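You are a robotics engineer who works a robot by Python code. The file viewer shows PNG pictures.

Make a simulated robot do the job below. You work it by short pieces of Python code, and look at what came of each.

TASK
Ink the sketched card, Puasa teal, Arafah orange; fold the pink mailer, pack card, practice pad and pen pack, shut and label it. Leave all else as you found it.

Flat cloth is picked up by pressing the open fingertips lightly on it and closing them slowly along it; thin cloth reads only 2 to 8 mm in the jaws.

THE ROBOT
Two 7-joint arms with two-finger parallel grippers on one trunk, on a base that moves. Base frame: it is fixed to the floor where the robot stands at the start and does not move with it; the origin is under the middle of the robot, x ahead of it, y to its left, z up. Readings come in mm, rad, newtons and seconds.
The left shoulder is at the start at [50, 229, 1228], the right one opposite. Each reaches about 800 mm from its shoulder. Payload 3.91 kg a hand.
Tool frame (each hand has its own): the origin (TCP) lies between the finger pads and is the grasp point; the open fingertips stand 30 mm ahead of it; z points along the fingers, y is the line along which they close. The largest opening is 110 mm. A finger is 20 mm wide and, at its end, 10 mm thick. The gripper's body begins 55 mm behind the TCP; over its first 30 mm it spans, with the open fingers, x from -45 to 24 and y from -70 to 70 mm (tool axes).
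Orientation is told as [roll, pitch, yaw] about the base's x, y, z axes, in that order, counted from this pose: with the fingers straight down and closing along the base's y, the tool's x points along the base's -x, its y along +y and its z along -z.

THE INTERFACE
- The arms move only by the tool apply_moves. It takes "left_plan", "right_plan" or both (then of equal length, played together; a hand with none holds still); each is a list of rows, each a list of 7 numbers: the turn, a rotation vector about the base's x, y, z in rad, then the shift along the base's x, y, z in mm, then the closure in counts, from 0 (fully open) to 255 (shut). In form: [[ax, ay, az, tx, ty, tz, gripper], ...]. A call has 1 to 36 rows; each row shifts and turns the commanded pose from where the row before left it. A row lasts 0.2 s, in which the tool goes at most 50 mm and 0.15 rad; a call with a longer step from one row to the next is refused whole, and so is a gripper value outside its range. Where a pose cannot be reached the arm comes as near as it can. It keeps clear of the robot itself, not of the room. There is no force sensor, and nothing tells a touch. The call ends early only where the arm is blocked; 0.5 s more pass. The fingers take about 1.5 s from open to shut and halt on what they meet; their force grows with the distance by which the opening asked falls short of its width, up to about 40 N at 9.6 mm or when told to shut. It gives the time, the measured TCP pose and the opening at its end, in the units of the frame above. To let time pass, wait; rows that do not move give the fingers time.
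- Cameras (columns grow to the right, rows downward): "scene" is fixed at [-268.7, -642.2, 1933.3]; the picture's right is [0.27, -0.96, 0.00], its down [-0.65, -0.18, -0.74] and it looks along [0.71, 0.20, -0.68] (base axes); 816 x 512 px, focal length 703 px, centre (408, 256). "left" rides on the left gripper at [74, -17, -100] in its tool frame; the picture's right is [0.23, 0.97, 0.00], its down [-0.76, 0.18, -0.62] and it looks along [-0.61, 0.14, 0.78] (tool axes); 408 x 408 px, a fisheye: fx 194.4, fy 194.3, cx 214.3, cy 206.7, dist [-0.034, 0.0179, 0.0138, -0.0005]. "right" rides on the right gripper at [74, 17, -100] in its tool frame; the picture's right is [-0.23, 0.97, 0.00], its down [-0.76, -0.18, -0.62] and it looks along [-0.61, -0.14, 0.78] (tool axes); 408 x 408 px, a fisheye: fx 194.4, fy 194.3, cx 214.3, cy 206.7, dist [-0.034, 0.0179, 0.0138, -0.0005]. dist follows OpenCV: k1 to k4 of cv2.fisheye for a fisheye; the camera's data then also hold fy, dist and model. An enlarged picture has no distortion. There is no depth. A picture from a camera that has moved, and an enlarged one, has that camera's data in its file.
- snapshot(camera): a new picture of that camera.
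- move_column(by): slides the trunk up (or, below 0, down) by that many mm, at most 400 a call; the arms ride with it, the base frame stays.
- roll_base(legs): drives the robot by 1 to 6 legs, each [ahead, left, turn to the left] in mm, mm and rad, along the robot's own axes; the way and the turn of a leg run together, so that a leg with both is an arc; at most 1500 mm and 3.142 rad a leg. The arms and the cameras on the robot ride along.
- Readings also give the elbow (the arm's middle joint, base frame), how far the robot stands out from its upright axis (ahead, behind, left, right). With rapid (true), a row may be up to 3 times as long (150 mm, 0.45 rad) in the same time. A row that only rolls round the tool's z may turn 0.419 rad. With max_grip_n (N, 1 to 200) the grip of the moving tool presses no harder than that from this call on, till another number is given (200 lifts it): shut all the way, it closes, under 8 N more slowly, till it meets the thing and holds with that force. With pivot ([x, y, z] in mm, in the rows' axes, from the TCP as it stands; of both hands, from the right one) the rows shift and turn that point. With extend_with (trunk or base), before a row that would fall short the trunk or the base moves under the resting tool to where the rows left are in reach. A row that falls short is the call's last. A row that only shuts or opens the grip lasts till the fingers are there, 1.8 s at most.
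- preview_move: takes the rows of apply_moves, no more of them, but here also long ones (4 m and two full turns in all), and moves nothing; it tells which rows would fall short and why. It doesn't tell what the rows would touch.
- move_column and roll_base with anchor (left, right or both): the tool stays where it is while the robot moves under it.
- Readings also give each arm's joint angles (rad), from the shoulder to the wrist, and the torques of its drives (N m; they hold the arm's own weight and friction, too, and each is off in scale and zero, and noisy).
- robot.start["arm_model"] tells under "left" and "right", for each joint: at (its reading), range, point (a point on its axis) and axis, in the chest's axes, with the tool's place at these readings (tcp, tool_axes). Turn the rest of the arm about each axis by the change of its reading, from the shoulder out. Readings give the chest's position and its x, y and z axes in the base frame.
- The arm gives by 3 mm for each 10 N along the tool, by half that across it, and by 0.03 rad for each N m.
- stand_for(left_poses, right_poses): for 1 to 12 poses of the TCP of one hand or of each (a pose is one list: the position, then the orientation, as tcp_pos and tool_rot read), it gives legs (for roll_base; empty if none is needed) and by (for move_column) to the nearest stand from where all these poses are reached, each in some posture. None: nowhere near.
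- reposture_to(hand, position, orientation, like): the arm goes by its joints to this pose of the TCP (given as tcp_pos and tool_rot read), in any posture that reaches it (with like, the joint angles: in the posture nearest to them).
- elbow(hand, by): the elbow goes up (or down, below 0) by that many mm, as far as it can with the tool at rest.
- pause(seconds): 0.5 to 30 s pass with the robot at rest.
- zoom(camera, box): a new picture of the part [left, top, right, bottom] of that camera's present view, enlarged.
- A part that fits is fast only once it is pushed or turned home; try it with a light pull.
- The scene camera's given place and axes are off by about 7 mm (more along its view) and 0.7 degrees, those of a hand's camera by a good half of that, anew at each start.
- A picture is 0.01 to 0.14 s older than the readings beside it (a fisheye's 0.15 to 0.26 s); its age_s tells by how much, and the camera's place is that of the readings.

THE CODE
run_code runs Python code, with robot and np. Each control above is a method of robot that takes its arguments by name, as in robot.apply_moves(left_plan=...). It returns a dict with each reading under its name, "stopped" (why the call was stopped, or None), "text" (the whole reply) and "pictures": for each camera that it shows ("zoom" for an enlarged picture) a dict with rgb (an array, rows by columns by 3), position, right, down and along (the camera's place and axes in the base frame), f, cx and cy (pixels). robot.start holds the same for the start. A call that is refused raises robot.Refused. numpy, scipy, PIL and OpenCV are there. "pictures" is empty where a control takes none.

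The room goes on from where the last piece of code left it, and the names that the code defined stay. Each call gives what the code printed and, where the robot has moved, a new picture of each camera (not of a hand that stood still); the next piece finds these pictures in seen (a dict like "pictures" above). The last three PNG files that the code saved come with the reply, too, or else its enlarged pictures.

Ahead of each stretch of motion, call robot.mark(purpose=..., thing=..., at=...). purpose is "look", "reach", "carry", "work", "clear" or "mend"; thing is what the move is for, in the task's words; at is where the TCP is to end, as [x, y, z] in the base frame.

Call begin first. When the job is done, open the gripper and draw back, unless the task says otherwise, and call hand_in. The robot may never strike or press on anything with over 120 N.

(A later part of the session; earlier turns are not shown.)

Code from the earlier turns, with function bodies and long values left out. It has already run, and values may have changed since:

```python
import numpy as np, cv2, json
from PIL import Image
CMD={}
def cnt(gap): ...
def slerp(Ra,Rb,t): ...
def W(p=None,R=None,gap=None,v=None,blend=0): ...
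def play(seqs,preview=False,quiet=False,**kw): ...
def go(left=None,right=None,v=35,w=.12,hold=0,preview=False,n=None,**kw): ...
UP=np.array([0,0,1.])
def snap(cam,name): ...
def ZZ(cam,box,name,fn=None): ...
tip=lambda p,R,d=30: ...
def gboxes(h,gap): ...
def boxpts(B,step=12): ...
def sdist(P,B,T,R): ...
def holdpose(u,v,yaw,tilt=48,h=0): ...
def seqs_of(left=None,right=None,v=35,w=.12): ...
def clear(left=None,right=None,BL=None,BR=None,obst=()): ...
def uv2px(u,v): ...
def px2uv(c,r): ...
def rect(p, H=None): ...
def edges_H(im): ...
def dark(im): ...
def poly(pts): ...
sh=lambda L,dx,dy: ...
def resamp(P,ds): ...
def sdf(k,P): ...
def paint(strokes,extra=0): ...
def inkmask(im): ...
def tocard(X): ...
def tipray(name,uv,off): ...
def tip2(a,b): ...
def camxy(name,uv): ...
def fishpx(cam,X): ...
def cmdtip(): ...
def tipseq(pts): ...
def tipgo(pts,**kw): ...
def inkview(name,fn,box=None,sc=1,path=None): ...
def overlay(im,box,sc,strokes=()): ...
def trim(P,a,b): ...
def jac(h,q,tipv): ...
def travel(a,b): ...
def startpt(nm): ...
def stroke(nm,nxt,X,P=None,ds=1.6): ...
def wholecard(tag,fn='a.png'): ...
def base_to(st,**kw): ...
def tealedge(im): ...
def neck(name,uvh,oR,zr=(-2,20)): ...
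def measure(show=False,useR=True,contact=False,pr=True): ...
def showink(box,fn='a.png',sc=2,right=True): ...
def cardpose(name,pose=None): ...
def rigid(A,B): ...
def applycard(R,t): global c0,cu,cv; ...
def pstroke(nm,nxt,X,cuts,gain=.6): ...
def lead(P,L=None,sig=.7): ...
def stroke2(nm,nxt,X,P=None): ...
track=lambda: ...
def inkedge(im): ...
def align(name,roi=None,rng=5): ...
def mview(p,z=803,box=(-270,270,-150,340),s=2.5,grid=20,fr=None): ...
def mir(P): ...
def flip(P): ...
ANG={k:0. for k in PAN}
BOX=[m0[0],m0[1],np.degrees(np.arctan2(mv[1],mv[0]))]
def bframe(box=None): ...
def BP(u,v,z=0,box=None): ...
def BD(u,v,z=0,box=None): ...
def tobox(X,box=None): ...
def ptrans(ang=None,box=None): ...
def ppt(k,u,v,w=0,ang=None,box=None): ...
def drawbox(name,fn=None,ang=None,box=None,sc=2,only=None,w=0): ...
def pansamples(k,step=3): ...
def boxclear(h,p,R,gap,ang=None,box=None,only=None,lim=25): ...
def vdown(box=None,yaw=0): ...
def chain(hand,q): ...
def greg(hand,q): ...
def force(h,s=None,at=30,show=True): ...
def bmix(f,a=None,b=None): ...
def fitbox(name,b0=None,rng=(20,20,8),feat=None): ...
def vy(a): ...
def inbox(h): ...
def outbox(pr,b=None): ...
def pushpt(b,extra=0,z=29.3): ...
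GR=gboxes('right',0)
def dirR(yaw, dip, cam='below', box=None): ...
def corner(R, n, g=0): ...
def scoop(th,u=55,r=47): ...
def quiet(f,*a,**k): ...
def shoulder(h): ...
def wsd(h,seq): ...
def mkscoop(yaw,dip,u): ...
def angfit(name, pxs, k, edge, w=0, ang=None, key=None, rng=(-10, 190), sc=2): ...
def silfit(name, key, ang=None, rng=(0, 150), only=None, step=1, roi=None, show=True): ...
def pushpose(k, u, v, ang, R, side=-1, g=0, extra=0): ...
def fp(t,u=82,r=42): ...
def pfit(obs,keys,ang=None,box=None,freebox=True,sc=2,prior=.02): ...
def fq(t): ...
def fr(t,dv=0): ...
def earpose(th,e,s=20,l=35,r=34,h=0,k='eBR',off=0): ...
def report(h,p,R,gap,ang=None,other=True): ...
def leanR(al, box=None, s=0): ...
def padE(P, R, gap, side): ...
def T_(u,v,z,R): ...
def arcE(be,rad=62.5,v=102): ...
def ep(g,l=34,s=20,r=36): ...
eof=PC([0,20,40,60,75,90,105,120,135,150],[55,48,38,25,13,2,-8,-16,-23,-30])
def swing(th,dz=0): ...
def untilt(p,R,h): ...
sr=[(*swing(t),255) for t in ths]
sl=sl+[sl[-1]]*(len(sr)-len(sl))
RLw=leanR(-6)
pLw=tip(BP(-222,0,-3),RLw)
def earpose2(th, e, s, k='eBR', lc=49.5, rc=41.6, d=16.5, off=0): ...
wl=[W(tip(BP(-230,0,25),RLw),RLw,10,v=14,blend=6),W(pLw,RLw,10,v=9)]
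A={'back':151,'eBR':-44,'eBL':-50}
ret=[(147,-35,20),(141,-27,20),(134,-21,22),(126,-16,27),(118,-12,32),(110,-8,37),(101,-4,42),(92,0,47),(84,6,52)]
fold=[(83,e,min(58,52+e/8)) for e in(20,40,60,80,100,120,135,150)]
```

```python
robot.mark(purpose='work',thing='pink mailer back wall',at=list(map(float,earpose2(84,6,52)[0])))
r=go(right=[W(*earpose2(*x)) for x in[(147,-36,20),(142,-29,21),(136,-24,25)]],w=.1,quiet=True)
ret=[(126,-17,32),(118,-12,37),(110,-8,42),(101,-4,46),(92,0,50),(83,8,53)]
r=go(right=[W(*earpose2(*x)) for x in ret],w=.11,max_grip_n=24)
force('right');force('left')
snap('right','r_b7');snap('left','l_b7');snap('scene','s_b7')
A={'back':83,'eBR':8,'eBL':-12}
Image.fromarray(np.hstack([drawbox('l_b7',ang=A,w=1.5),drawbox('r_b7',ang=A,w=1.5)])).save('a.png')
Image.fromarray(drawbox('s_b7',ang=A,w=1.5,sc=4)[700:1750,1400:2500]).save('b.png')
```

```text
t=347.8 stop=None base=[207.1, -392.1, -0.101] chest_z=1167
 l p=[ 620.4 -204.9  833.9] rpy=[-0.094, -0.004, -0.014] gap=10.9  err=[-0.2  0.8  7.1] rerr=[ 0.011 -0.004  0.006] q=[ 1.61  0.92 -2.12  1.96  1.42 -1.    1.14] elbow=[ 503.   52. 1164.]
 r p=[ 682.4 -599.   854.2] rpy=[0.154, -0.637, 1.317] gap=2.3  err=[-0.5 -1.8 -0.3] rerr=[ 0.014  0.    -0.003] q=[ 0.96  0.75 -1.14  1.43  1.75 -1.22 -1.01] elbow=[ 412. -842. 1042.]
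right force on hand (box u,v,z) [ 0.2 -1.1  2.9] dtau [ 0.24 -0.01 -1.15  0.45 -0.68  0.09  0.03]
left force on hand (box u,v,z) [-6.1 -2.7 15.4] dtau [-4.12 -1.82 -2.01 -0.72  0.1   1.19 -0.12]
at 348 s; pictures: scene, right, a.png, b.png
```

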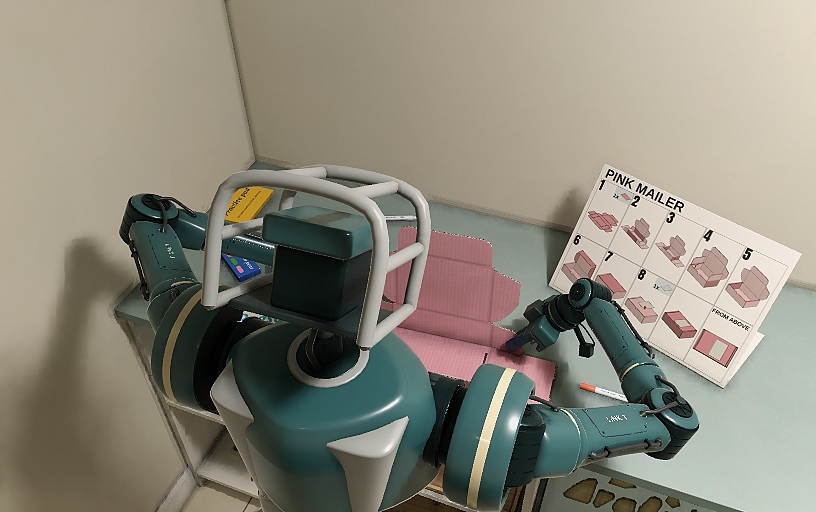

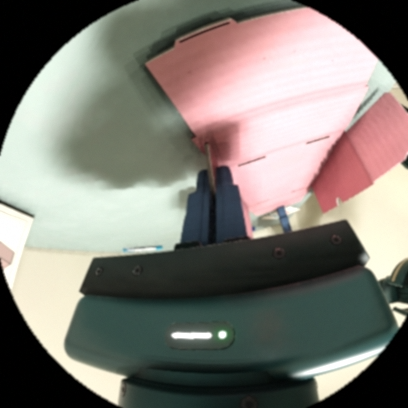

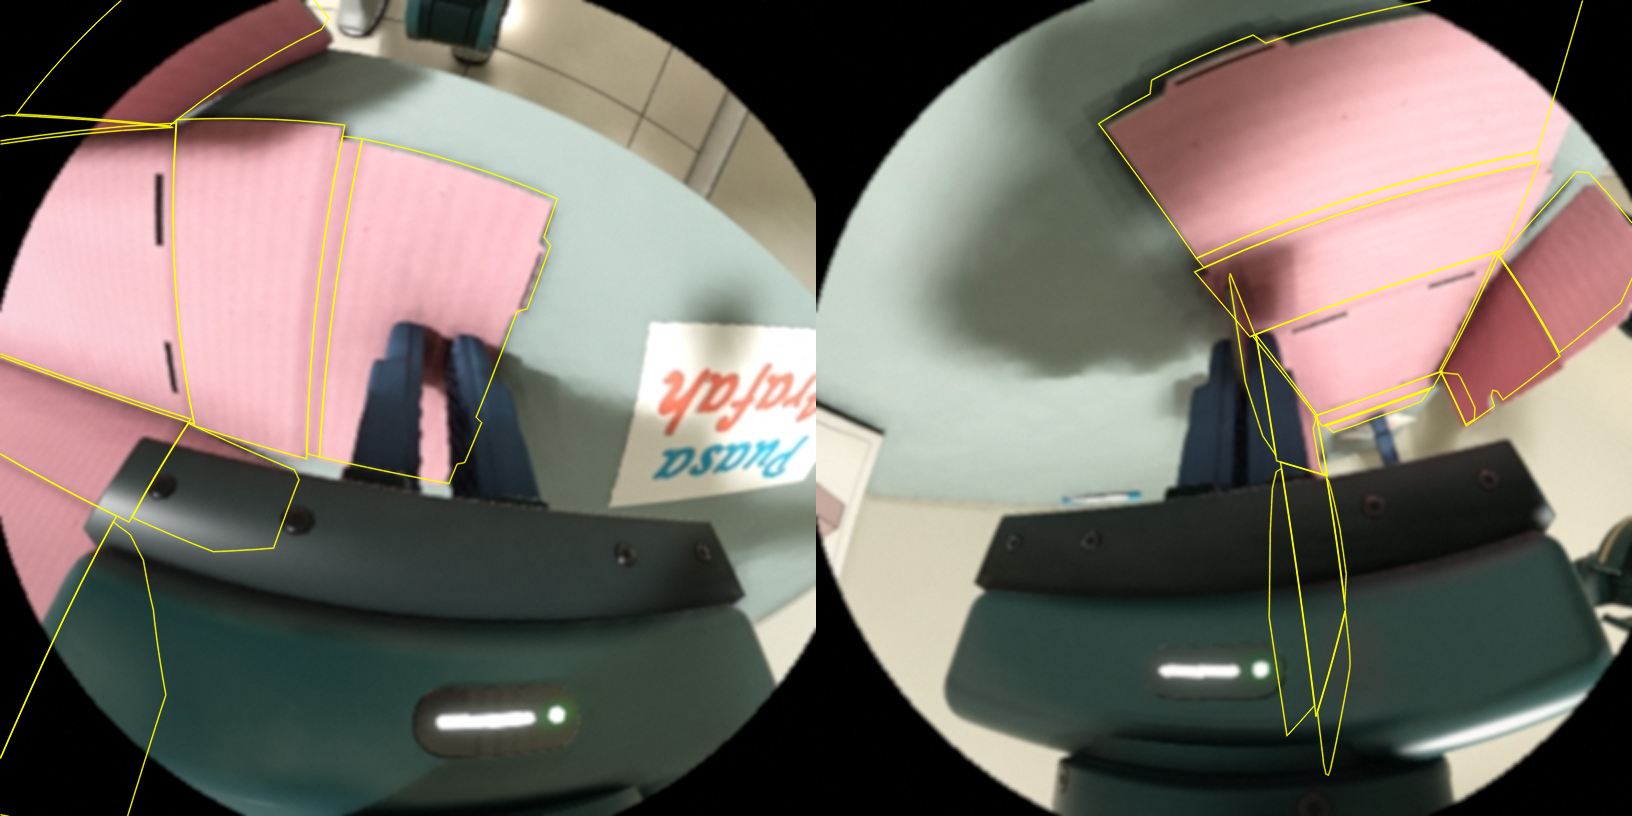

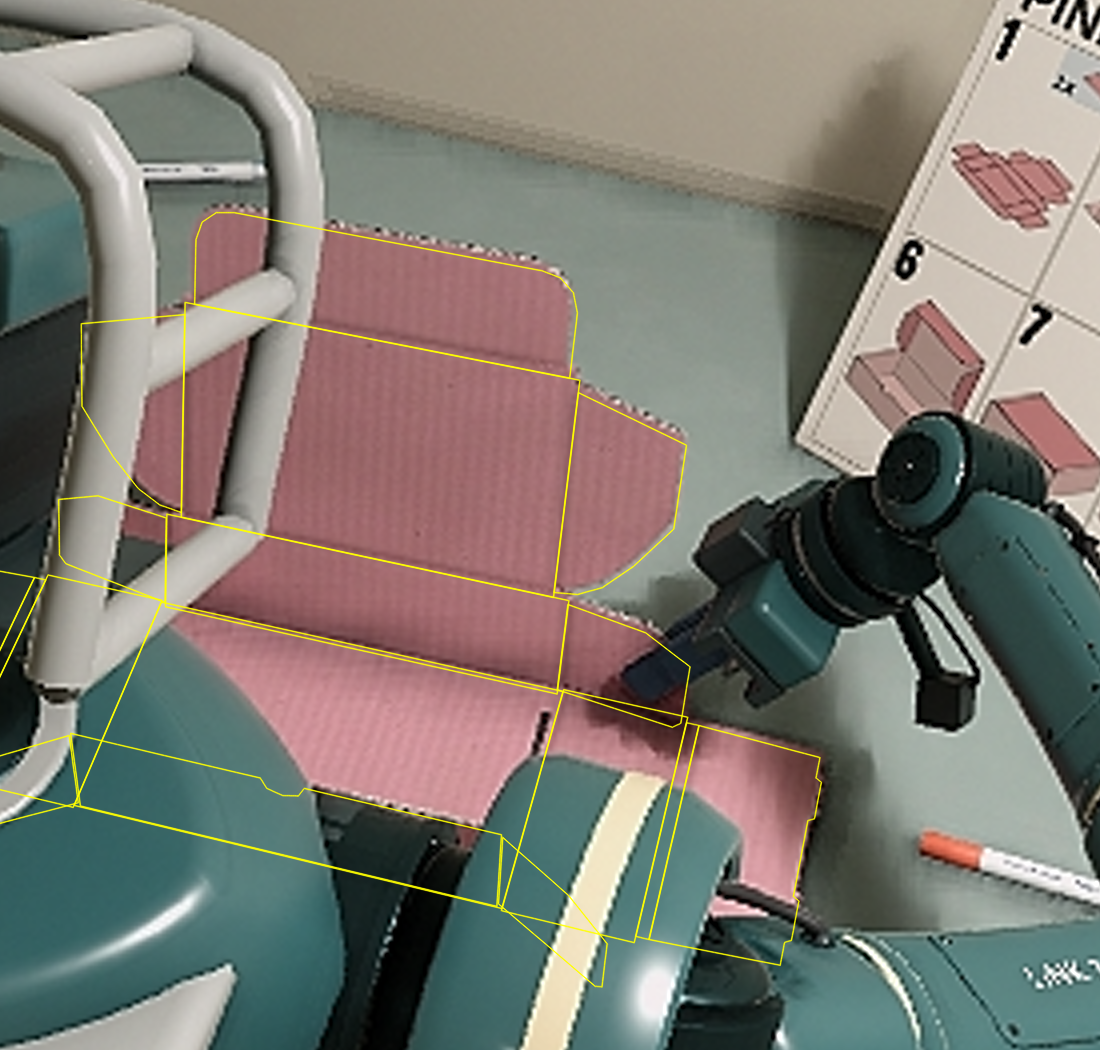

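```python
def ef(e): p,R=earpose2(83,e,min(56,53+(e-8)/10));return p-UP*3.5,R
robot.mark(purpose='work',thing='pink mailer back right ear',at=list(map(float,ef(148)[0])))
r=go(right=[W(*ef(e)) for e in(20,35,50,65,80,95,110,125,138,148)],w=.145,v=30)
force('right');snap('right','r_b8');snap('left','l_b8');snap('scene','s_b8')
A={'back':83,'eBR':148,'eBL':-20}
Image.fromarray(np.hstack([drawbox('l_b8',ang=A,w=1.5),drawbox('r_b8',ang=A,w=1.5)])).save('a.png')
```

```text
t=351.8 stop=None base=[207.1, -392.1, -0.101] chest_z=1167
 l p=[ 620.4 -204.7  834. ] rpy=[-0.098, -0.005, -0.02] gap=10.6  err=[-0.2  1.   7.2] rerr=[ 0.007 -0.005 -0.   ] q=[ 1.61  0.92 -2.12  1.96  1.42 -1.    1.14] elbow=[ 503.   52. 1164.]
 r p=[ 660.5 -491.8  852.9] rpy=[-0.129, -0.537, -0.954] gap=2.3  err=[-2.5 -0.4 -1.2] rerr=[-0.014 -0.     0.009] q=[ 1.01  0.12 -1.36  1.48  0.59 -2.02  2.05] elbow=[ 494. -669. 1005.]
right force on hand (box u,v,z) [ 3.4 -2.4  2.9] dtau [ 0.99 -0.52 -0.07 -0.01  0.38  1.17  0.39]
at 352 s; pictures: scene, right, a.png
```

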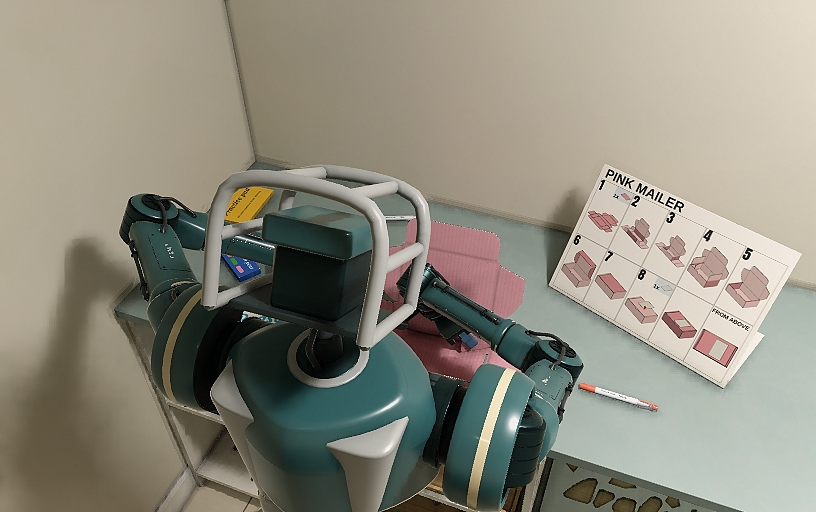

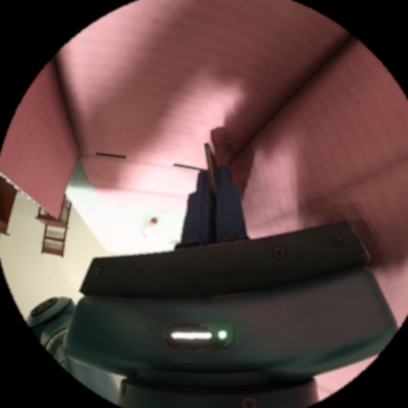

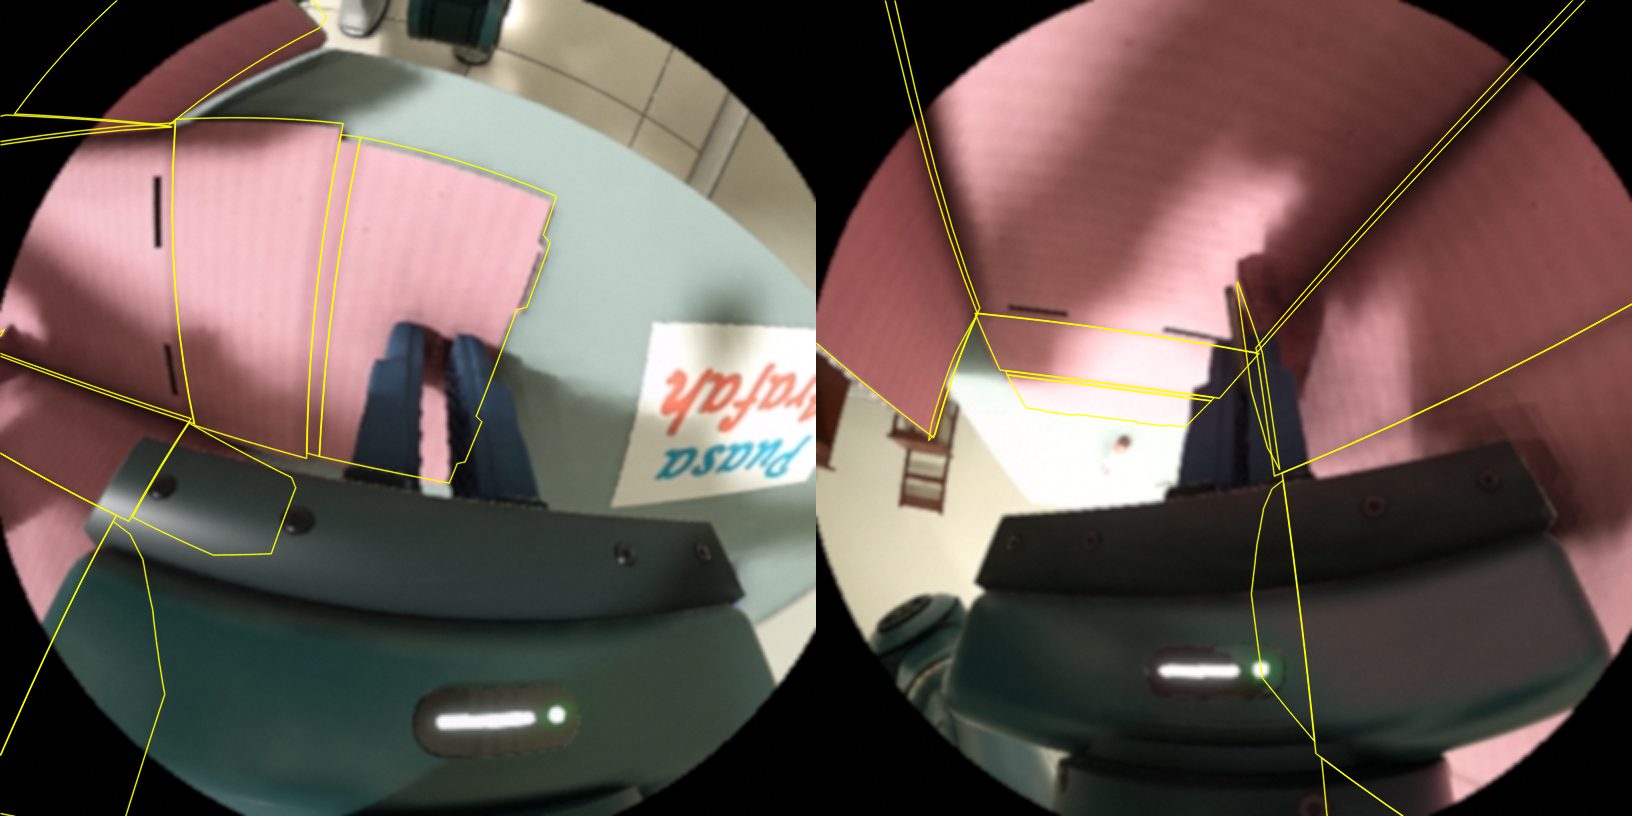

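```python
r=go(right=[W(*ef(e)) for e in(135,120,105,92,84)],w=.145,v=30,quiet=True)
p,R=ef(84)
robot.mark(purpose='clear',thing='pink mailer back right ear',at=list(map(float,p-R[:,2]*40+UP*15)))
r=play({'right':[(p,R,cnt(24))]},quiet=True,max_grip_n=200)
R2=slerp(R,leanR(0),.45)
r=go(right=[W(p-R[:,2]*20+UP*12,R,24,v=20,blend=8),W(tip(BP(118,-5,76),R2),R2,24,v=25)])
snap('right','r_b9');snap('left','l_b9');snap('scene','s_b9')
A={'back':83,'eBR':82,'eBL':-20}
Image.fromarray(np.hstack([drawbox('l_b9',ang=A,w=1.5),drawbox('r_b9',ang=A,w=1.5)])).save('a.png')
Image.fromarray(drawbox('s_b9',ang=A,w=1.5,sc=4)[700:1750,1400:2500]).save('b.png')
```

```text
t=356.1 stop=None base=[207.2, -392.1, -0.101] chest_z=1167
 l p=[ 620.5 -204.7  834. ] rpy=[-0.098, -0.005, -0.019] gap=10.7  err=[-0.1  1.   7.2] rerr=[ 0.007 -0.005  0.001] q=[ 1.61  0.92 -2.12  1.96  1.42 -0.99  1.14] elbow=[ 503.   52. 1164.]
 r p=[ 599.5 -550.7  906.8] rpy=[0.016, -0.262, 0.033] gap=24.5  err=[-1.7 -1.3  1.8] rerr=[ 0.002 -0.003  0.   ] q=[ 1.17  0.72 -1.4   2.11  1.02 -1.53  1.22] elbow=[ 442. -836. 1074.]
at 356 s; pictures: scene, right, a.png, b.png
```

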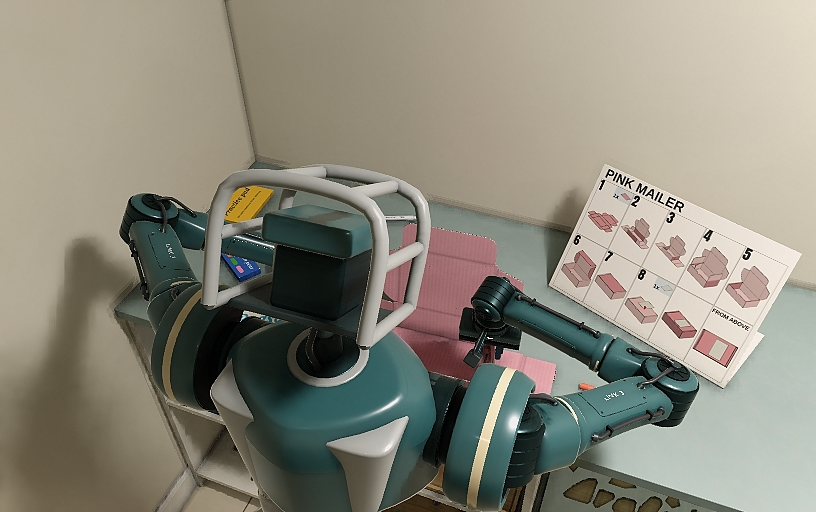

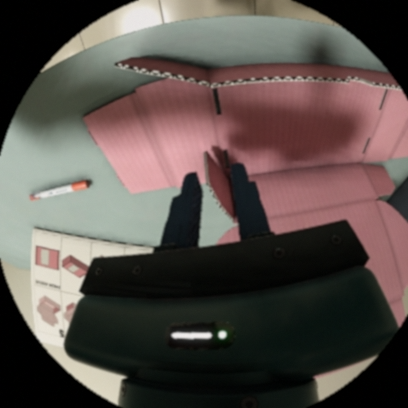

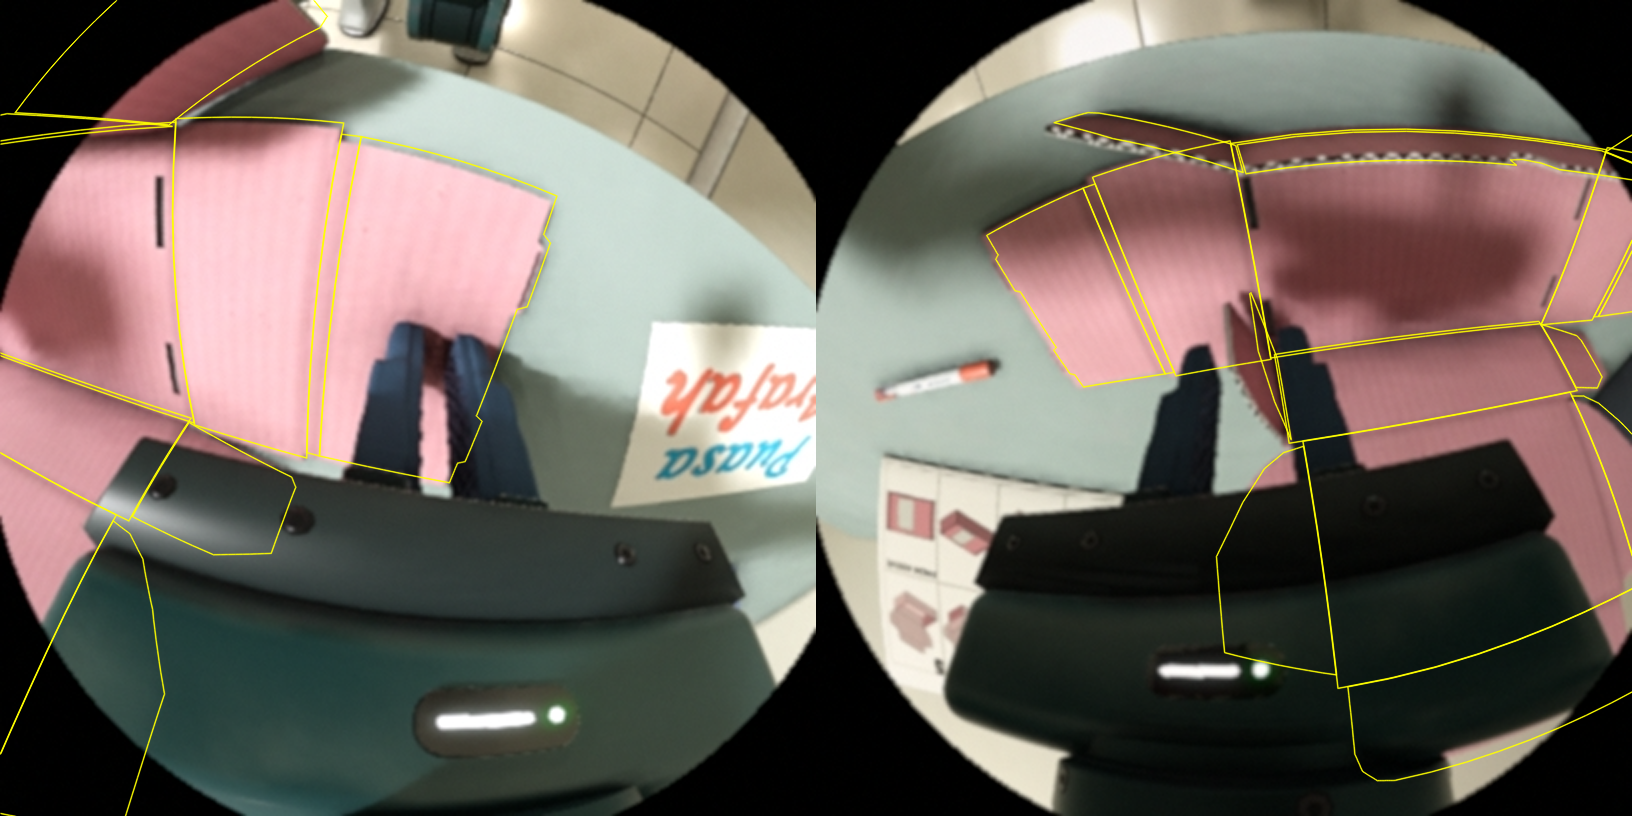

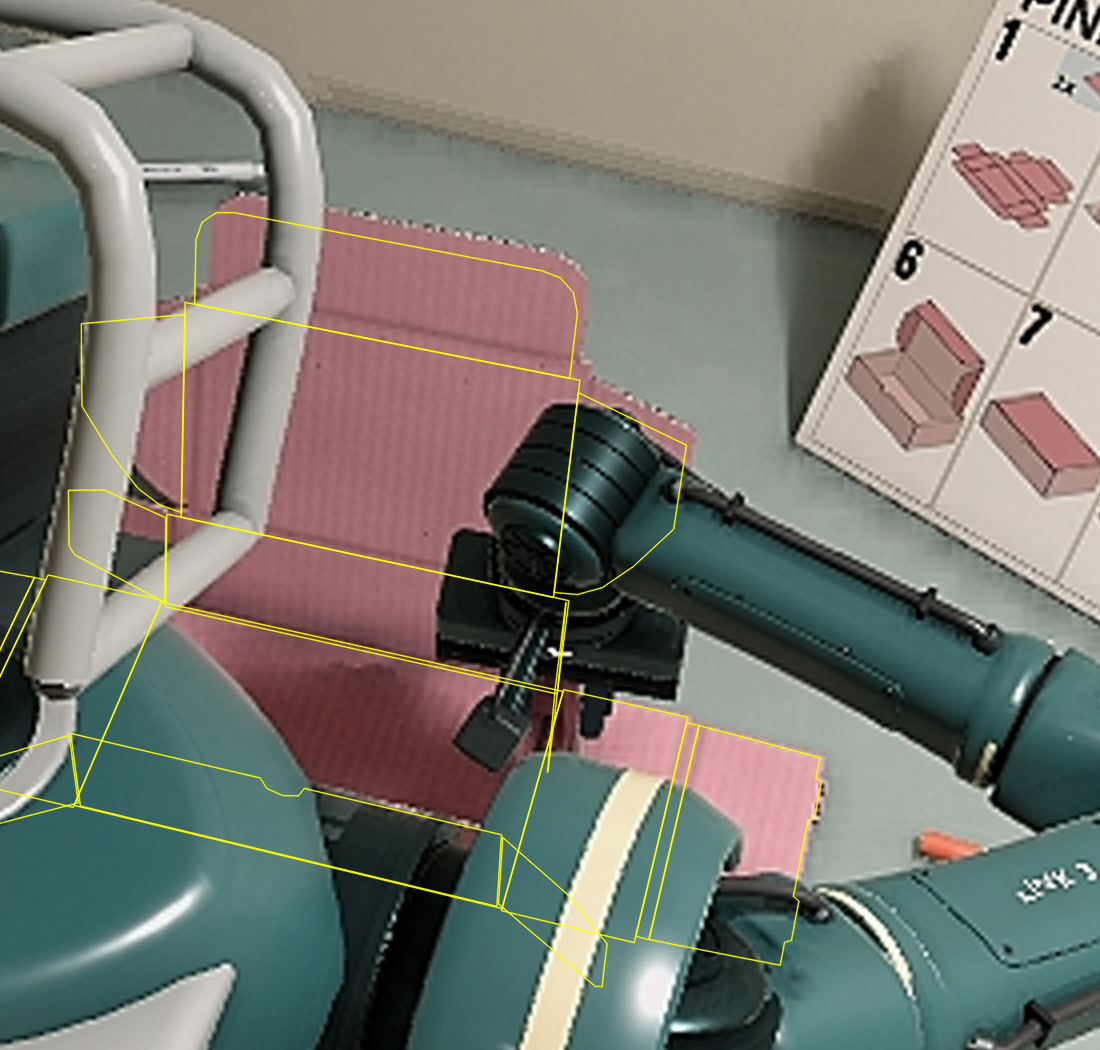

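```python
ZZ('right',[170,120,280,240],'z1','c.png')
b,A=pfit([('l_b9',[(160,211)],'base',[(-104.4,-38)],1.2),('l_b9',[(173,368)],'base',[(-104.4,38)],1.2),('r_b9',[(1083-816,387)],'iR',[(246,65.7)],1.5),('r_b9',[(983-816,236)],'iR',[(246,-65.7)],1.5),
 ('r_b9',[(1300-816,161),(1450-816,156)],'front',[(-108,-135.7),(108,-135.7)],0),('r_b9',[(1047-816,130)],'eFR',[(175,-118.5)],0),
 ('r_b9',[(1227-816,304)],'eBR',[(174,77)],0),('r_b9',[(1230-816,357)],'eBR',[(175,118.5)],0),
 ('s_b9',[((1400+400)/2,(700+554)/2),((1400+250)/2,(700+524)/2)],'back',[(-108,136.7),(108,136.7)],1.5),('s_b9',[((1400+400)/2,(700+332)/2),((1400+550)/2,(700+357)/2)],'lid',[(-100,276),(100,276)],1.5),
 ('r_b9',[(1604-816,372)],'eBL',[(-175,118.5)],1.5),('l_b9',[(327,39)],'eFL',[(-175,-79)],1.5)],['front','eFR','eBR','back','lid','eBL','eFL'],{'back':80,'eBR':72,'eBL':-20})
BOX[:]=b;ANG.update(A)
Image.fromarray(np.hstack([drawbox('l_b9',w=1.5),drawbox('r_b9',w=1.5)])).save('a.png')
Image.fromarray(drawbox('s_b9',w=1.5,sc=4)[700:1750,1400:2500]).save('b.png')
```

```text
box [ 617.2 -433.    -1.3] {'front': 84.4, 'eFR': -26.5, 'eBR': 73.4, 'back': 82.8, 'lid': -4.5, 'eBL': -13.4, 'eFL': -27.2} res [-1.  -0.  -0.5  0.3 -1.1  0.4  0.7  0.3 -0.2  0.1  1.1  0.1 -0.4 -1.6  0.4  1.8 -2.1 -1.5  0.6 -0.6  0.7  0.7  0.  -0. ]
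at 356 s; pictures: c.png, a.png, b.png
```

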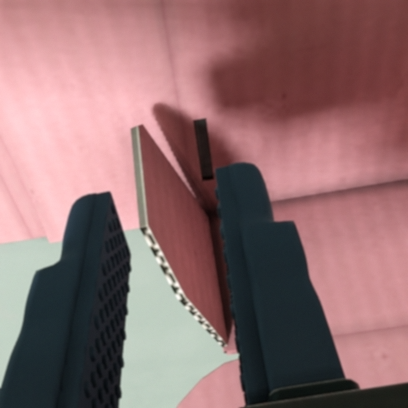

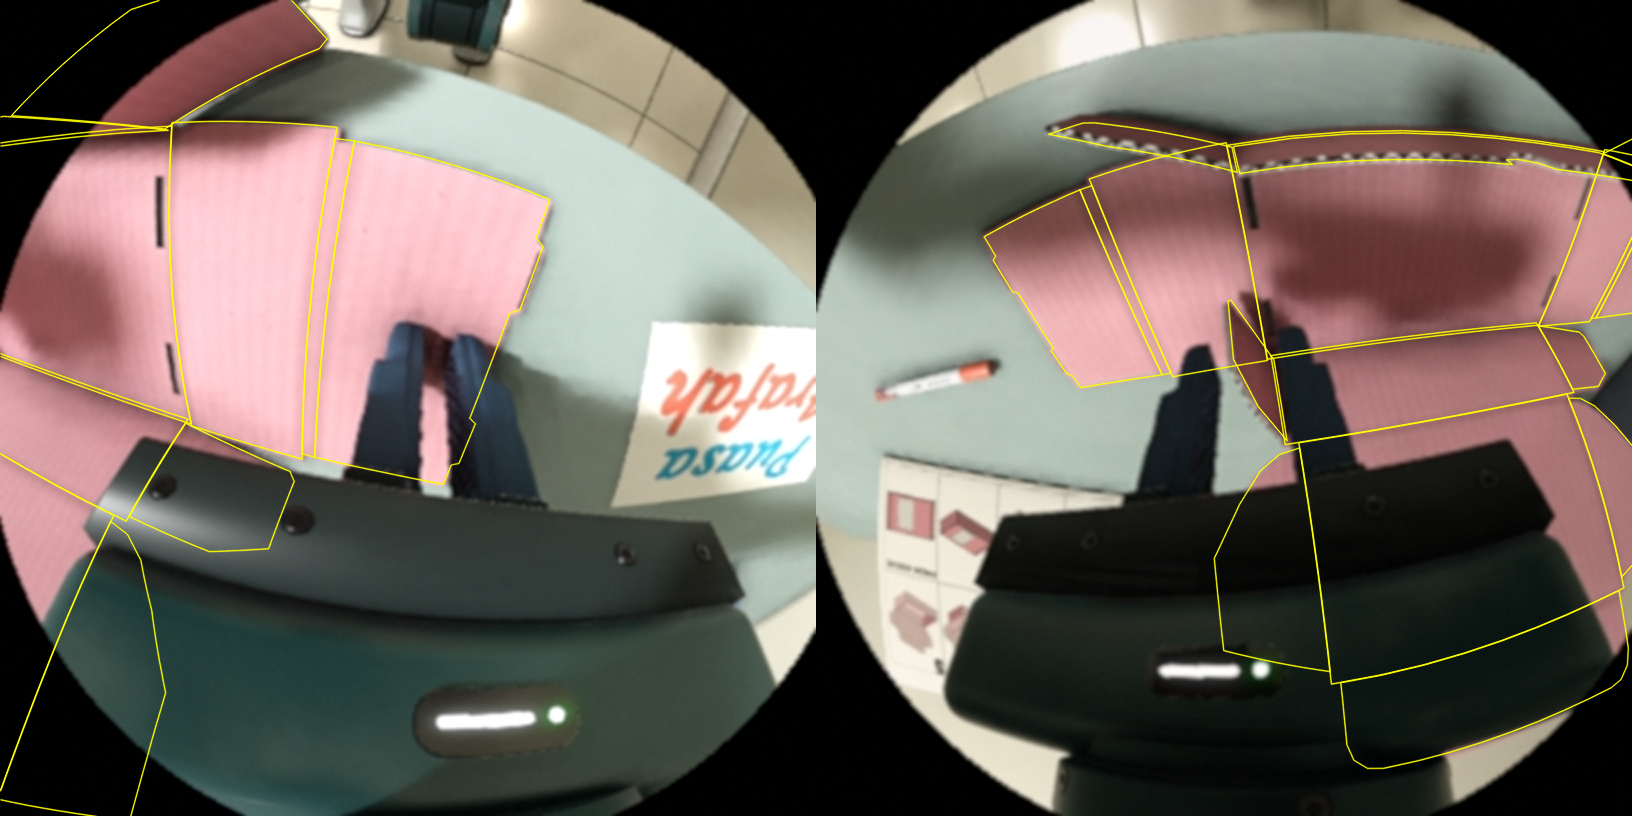

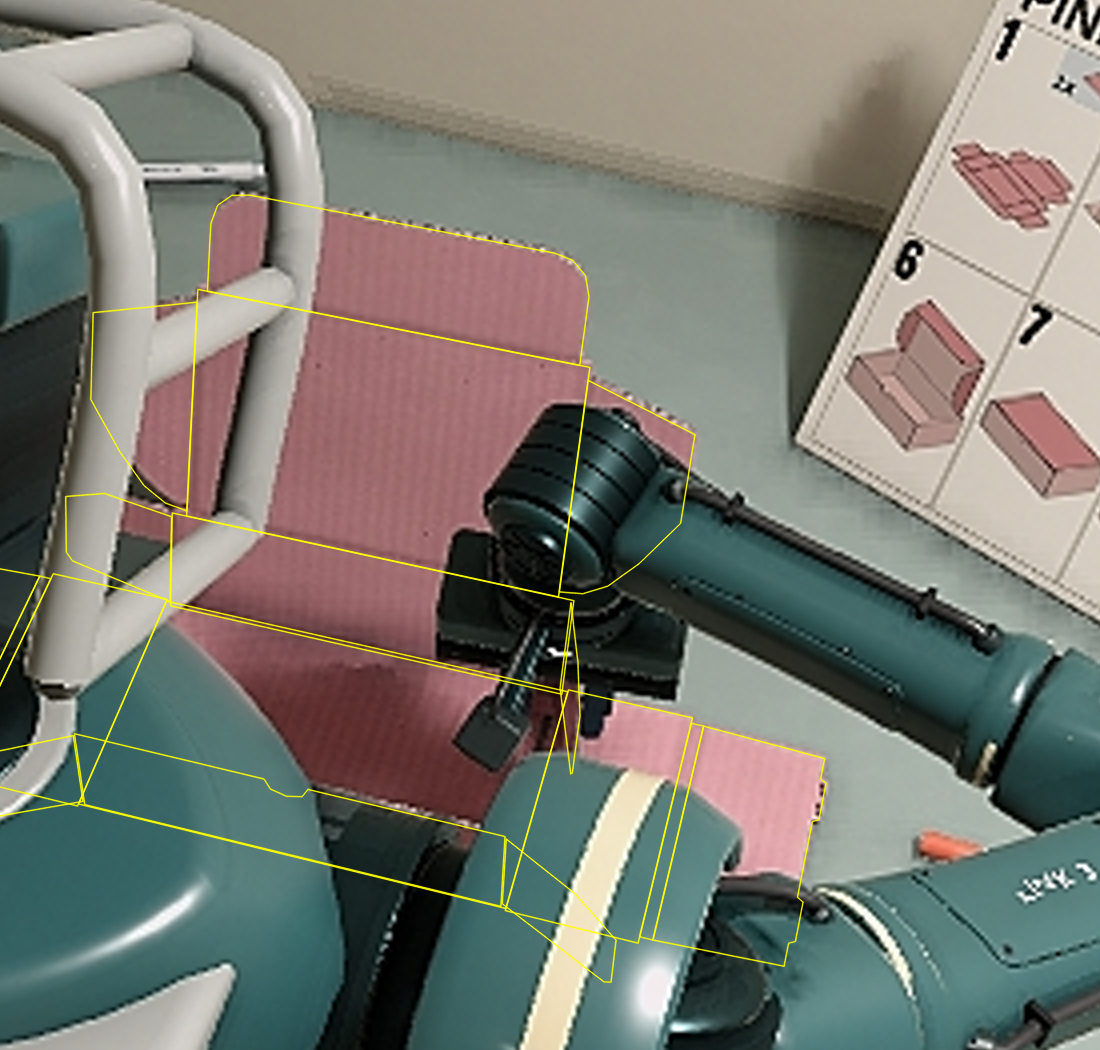

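```python
BOX[:]=[617.,-432.4,-1.3]
RLf=leanR(-25)
def lowtip(P,R,g=0):   # TCP so that the fingertips' lowest edge centre lies at P
    y=R[:,1]*(-np.sign(R[2,1]));return P-30*R[:,2]-y*(g/2+10)
pLf=lowtip(BP(-35,-5,-4),RLf)
wl=[W(tip(BP(-215,0,22),RLw),RLw,0,v=20,blend=10),W(lowtip(BP(-60,-5,25),RLf),RLf,0,blend=15),W(lowtip(BP(-35,-5,10),RLf),RLf,0,v=20,blend=3),W(pLf,RLf,0,v=8)]
RE=leanR(4)
def earpush(k,e,R,z=16,l=50,ang=None):
    su=1 if k[2]=='R' else -1;sv=1 if k[1]=='B' else -1
    A={**(ang or {}),k:e};Rk,t=ptrans(A)[k];n=Rk[:,2].copy();n[2]=0;n/=np.linalg.norm(n)
    P=Rk@np.array([su*(108+l),sv*(71.5+z-1.5),-1.5])+t;P[2]=800+z
    h=(corner(R,n)-30*R[:,2])@n
    return P-n*h-30*R[:,2]
p0=earpush('eFR',-26,RE);n0=ptrans()['eFR'][0][:,2].copy();n0[2]=0
wr=[W(tip(BP(135,-70,80),RE),RE,0,blend=15),W(p0-n0*16+UP*62,RE,0,blend=10),W(p0-n0*11+UP*4,RE,0,v=22,blend=5)]
es=list(range(-20,161,15))
wf=[W(earpush('eFR',e,RE),RE,0,v=20) for e in es]
s=seqs_of(wl,wr,v=40)
for (pl,Rl,_),(p,R,c) in zip(s['left'],s['right']): print(boxclear('left',pl,Rl,10,lim=20),report('right',p,R,110*(1-c/255)))
for e in(20,60,100,130,160): p=earpush('eFR',e,RE);print(e,np.round(tobox(p)),boxclear('right',p,RE,0,{'eFR':e}),round(sdist(boxpts(GR,8)@RE.T+p,gboxes('left',0),pLf+UP*7,RLf).min()))
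r=go(right=wr+wf,preview=True,v=40);r=go(left=wl,preview=True,v=40)
```

```text
{'iL': 0.9} {'z': 74, 'sheet': 304, 'pen': 179, 'disp': 381, 'oth': 236, 'ws': 335, 'box': {}}
{'iL': 17.3} {'z': 76, 'sheet': 318, 'pen': 177, 'disp': 391, 'oth': 243, 'ws': 330, 'box': {}}
{'oL': 18.9, 'sL': 17.8, 'iL': 17.8} {'z': 77, 'sheet': 325, 'pen': 177, 'disp': 401, 'oth': 250, 'ws': 326, 'box': {}}
{'oL': 18.2} {'z': 79, 'sheet': 335, 'pen': 182, 'disp': 413, 'oth': 257, 'ws': 314, 'box': {}}
{'base': 18.9, 'oL': 19.2} {'z': 78, 'sheet': 353, 'pen': 194, 'disp': 425, 'oth': 263, 'ws': 289, 'box': {}}
{'base': 18.8} {'z': 70, 'sheet': 363, 'pen': 197, 'disp': 431, 'oth': 266, 'ws': 274, 'box': {}}
{'base': 11.0} {'z': 55, 'sheet': 356, 'pen': 186, 'disp': 428, 'oth': 265, 'ws': 279, 'box': {'eFR': 10.2}}
{'base': 1.8} {'z': 41, 'sheet': 349, 'pen': 175, 'disp': 426, 'oth': 264, 'ws': 285, 'box': {'eFR': 8.5}}
{'base': -3.0} {'z': 27, 'sheet': 342, 'pen': 164, 'disp': 423, 'oth': 263, 'ws': 292, 'box': {'eFR': 4.6}}
{'base': -4.5} {'z': 19, 'sheet': 339, 'pen': 159, 'disp': 423, 'oth': 263, 'ws': 295, 'box': {'eFR': 3.8}}
20 [162. -69.  46.] {'eFR': -3.8, 'oR': 12.3, 'sR': 14.0, 'iR': 18.0} 111
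60 [148. -37.  46.] {'eFR': -3.2, 'oR': 12.3, 'sR': 23.8} 96
100 [114. -22.  46.] {'base': 13.1, 'eFR': -2.6, 'eBR': 20.3, 'oR': 12.4} 62
130 [ 90. -25.  46.] {'base': 12.4, 'eFR': -0.9, 'oR': 17.9} 38
160 [ 68. -42.  46.] {'base': 12.4, 'front': 18.9, 'eFR': 0.6} 16
16 rows; every row is in reach
10 rows; every row is in reach
at 356 s; pictures: scene
```

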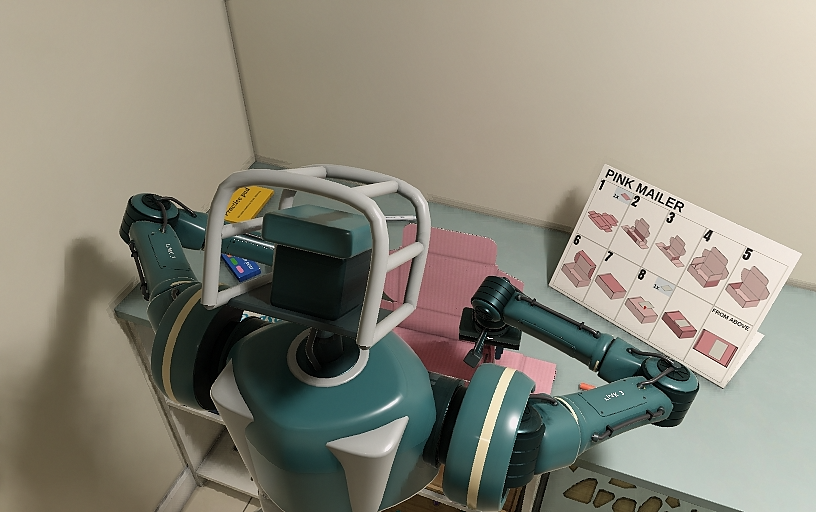

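```python
pLf=lowtip(BP(-42,-5,-4),RLf)
wl=[W(tip(BP(-215,0,22),RLw),RLw,0,v=20,blend=10),W(lowtip(BP(-65,-5,25),RLf),RLf,0,blend=15),W(lowtip(BP(-42,-5,10),RLf),RLf,0,v=20,blend=3),W(pLf,RLf,0,v=8)]
wr=[W(tip(BP(135,-70,80),RE),RE,0,blend=15),W(p0-n0*20+UP*62,RE,0,blend=10),W(p0-n0*16+UP*4,RE,0,v=22,blend=5)]
robot.mark(purpose='reach',thing='pink mailer front right ear',at=list(map(float,wr[-1]['p'])))
r=go(left=wl,right=wr,v=40);force('left')
def REe(e): return leanR(4+10*np.clip((e-80)/80,0,1))
if not r['stopped']:
    robot.mark(purpose='work',thing='pink mailer front right ear',at=list(map(float,earpush('eFR',160,REe(160)))))
    r=go(right=[W(earpush('eFR',e,REe(e)),REe(e),0) for e in es],v=18)
    force('right');snap('right','r_e1');snap('left','l_e1')
    A={'eFR':155}
    Image.fromarray(np.hstack([drawbox('l_e1',ang=A,w=0),drawbox('r_e1',ang=A,w=0)])).save('a.png')
```

```text
t=359.1 stop=None base=[207.2, -392.1, -0.101] chest_z=1166
 l p=[ 611.8 -386.4  832.1] rpy=[-0.444, -0.001, -0.018] gap=0.0  err=[-1.2  0.3  4.7] rerr=[-0.008 -0.001  0.005] q=[ 1.46  0.6  -1.97  1.86  1.43 -0.73  1.36] elbow=[ 558.  -34. 1127.]
 r p=[ 489.6 -571.6  849. ] rpy=[0.067, -0.007, -0.021] gap=0.0  err=[-1.9 -0.7 -0.9] rerr=[-0.003 -0.007  0.002] q=[ 1.01  0.89 -1.47  2.29  1.09 -1.48  1.31] elbow=[ 389. -867. 1055.]
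left force on hand (box u,v,z) [-2.9 -3.3 10.9] dtau [-2.27 -0.26 -2.62 -2.32 -0.33 -0.26 -0.05]
t=362.1 stop=None base=[207.2, -392.1, -0.101] chest_z=1168
 l p=[ 612.7 -386.4  832.7] rpy=[-0.444, -0.002, -0.018] gap=0.0  err=[-0.3  0.3  5.3] rerr=[-0.008 -0.002  0.005] q=[ 1.46  0.59 -1.97  1.86  1.43 -0.72  1.36] elbow=[ 559.  -35. 1129.]
 r p=[ 572.5 -504.6  844.9] rpy=[0.243, -0.001, -0.019] gap=0.0  err=[-0.3 -0.  -0.2] rerr=[-0.001 -0.001  0.004] q=[ 1.02  0.66 -1.39  1.96  1.2  -1.35  1.17] elbow=[ 435. -816. 1038.]
right force on hand (box u,v,z) [ 0.3  0.7 -2.1] dtau [ 1.24 -0.12  0.16  0.18  0.33  0.17 -0.04]
at 362 s; pictures: scene, right, left, a.png
```

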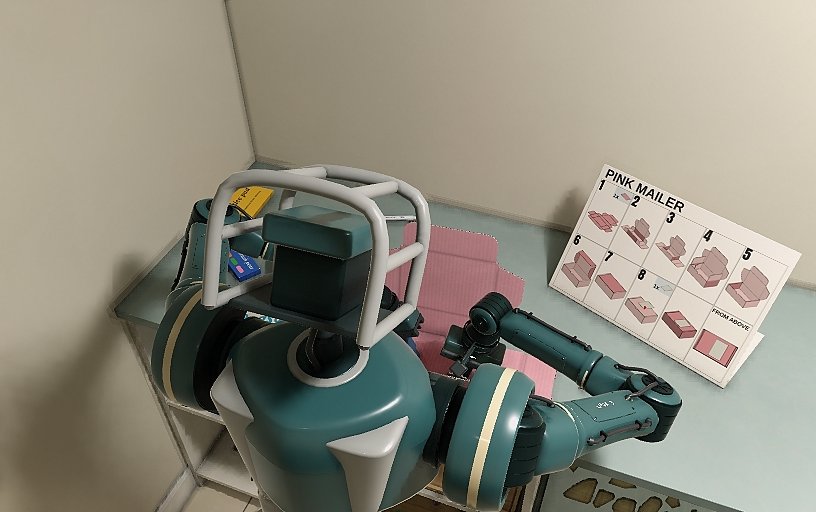

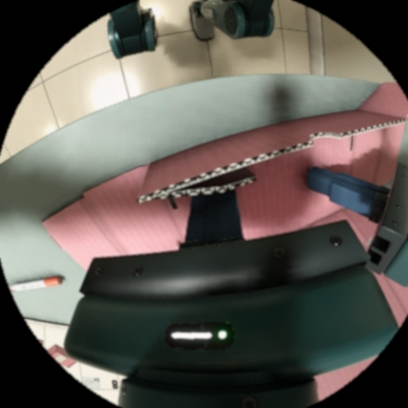

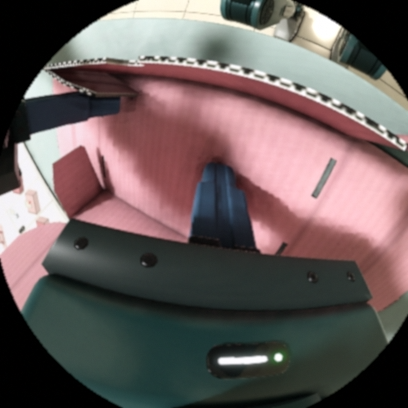

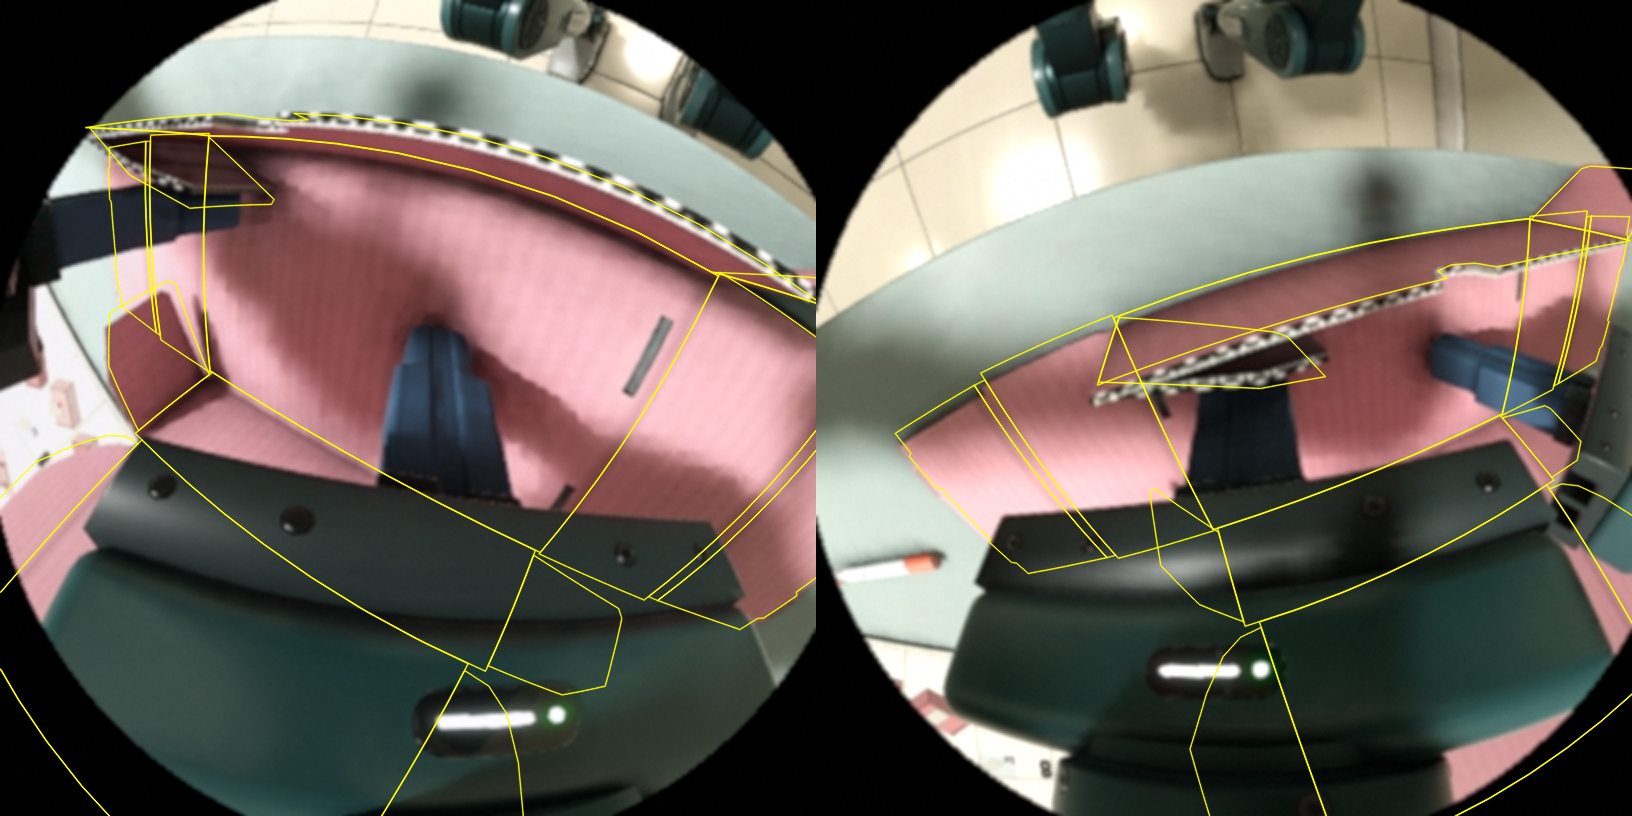

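```python
b,A=pfit([('l_e1',[(647,356)],'base',[(-104.4,-38)],1.2),('l_e1',[(205,322)],'base',[(104.4,38)],1.2),('r_e1',[(1026-816,577)],'iR',[(246,65.7)],1.5),('r_e1',[(898-816,443)],'iR',[(246,-65.7)],1.5),
 ('r_e1',[(1200-816,363),(1400-816,296)],'front',[(-108,-135.7),(108,-135.7)],0),('r_e1',[(1324-816,360)],'eFR',[(175,-118.5)],0),('r_e1',[(1094-816,402)],'front',[(108,-135.7)],0)],['front','eFR'],{'eFR':160})
BOX[:]=b
def backE(P,R,g=0,side=1):   # TCP so that the outer tip edge of the finger at tool side*y lies at P
    return P-R@np.array([0,side*(g/2+10),30])
RW=leanR(0)
ws=[W(earpush('eFR',e,REe(e)),REe(e),0,v=22) for e in(145,125,105,85)]+[W(tip(BP(160,-20,18),RW),RW,0,v=30,blend=15),W(backE(BP(255,-2,14),RW),RW,0,v=35,blend=5),W(backE(BP(255,-2,5),RW),RW,0,v=10)]
robot.mark(purpose='reach',thing='pink mailer right side wall',at=list(map(float,ws[-1]['p'])))
print([report('right',p,R,0,{'eFR':90}) for p,R,_ in seqs_of(None,ws)['right'][-4:]])
r=go(right=ws);force('right')
snap('right','r_w0');snap('left','l_w0')
ANG['eFR']=88
Image.fromarray(np.hstack([drawbox('l_w0',w=1.5),drawbox('r_w0',w=1.5)])).save('a.png')
```

```text
box [ 618.  -435.1   -1. ] {'front': 85.9, 'eFR': 162.6} res [ 0.7 -0.4  1.7  4.   0.8  0.3 -2.2 -1.3 -0.7  2.  -0.7 -0.1 -0.9 -0.8]
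[{'z': 16, 'sheet': 227, 'pen': 76, 'disp': 443, 'oth': 160, 'ws': 393, 'box': {'iR': 13.3}}, {'z': 15, 'sheet': 209, 'pen': 44, 'disp': 474, 'oth': 194, 'ws': 401, 'box': {'iR': 12.0}}, {'z': 10, 'sheet': 193, 'pen': 18, 'disp': 498, 'oth': 219, 'ws': 410, 'box': {'iR': 11.3}}, {'z': 5, 'sheet': 191, 'pen': 17, 'disp': 498, 'oth': 219, 'ws': 412, 'box': {'iR': 9.2}}]
t=364.2 stop=None base=[207.2, -392.1, -0.101] chest_z=1167
 l p=[ 612.7 -386.4  832.7] rpy=[-0.447, -0.003, -0.021] gap=0.0  err=[-0.3  0.3  5.3] rerr=[-0.011 -0.003  0.002] q=[ 1.46  0.6  -1.97  1.86  1.43 -0.72  1.36] elbow=[ 558.  -36. 1129.]
 r p=[ 610.9 -700.3  834.4] rpy=[-0.003, -0.001, -0.019] gap=0.0  err=[-0.5 -0.3 -0.6] rerr=[-0.003 -0.001 -0.002] q=[ 1.09  0.97 -1.4   1.8   1.25 -1.41  0.75] elbow=[ 379. -882. 1078.]
right force on hand (box u,v,z) [ 0.1  0.1 -2.4] dtau [ 1.22 -0.43  0.41  0.47 -0.04 -0.04  0.03]
at 364 s; pictures: scene, right, a.png
```

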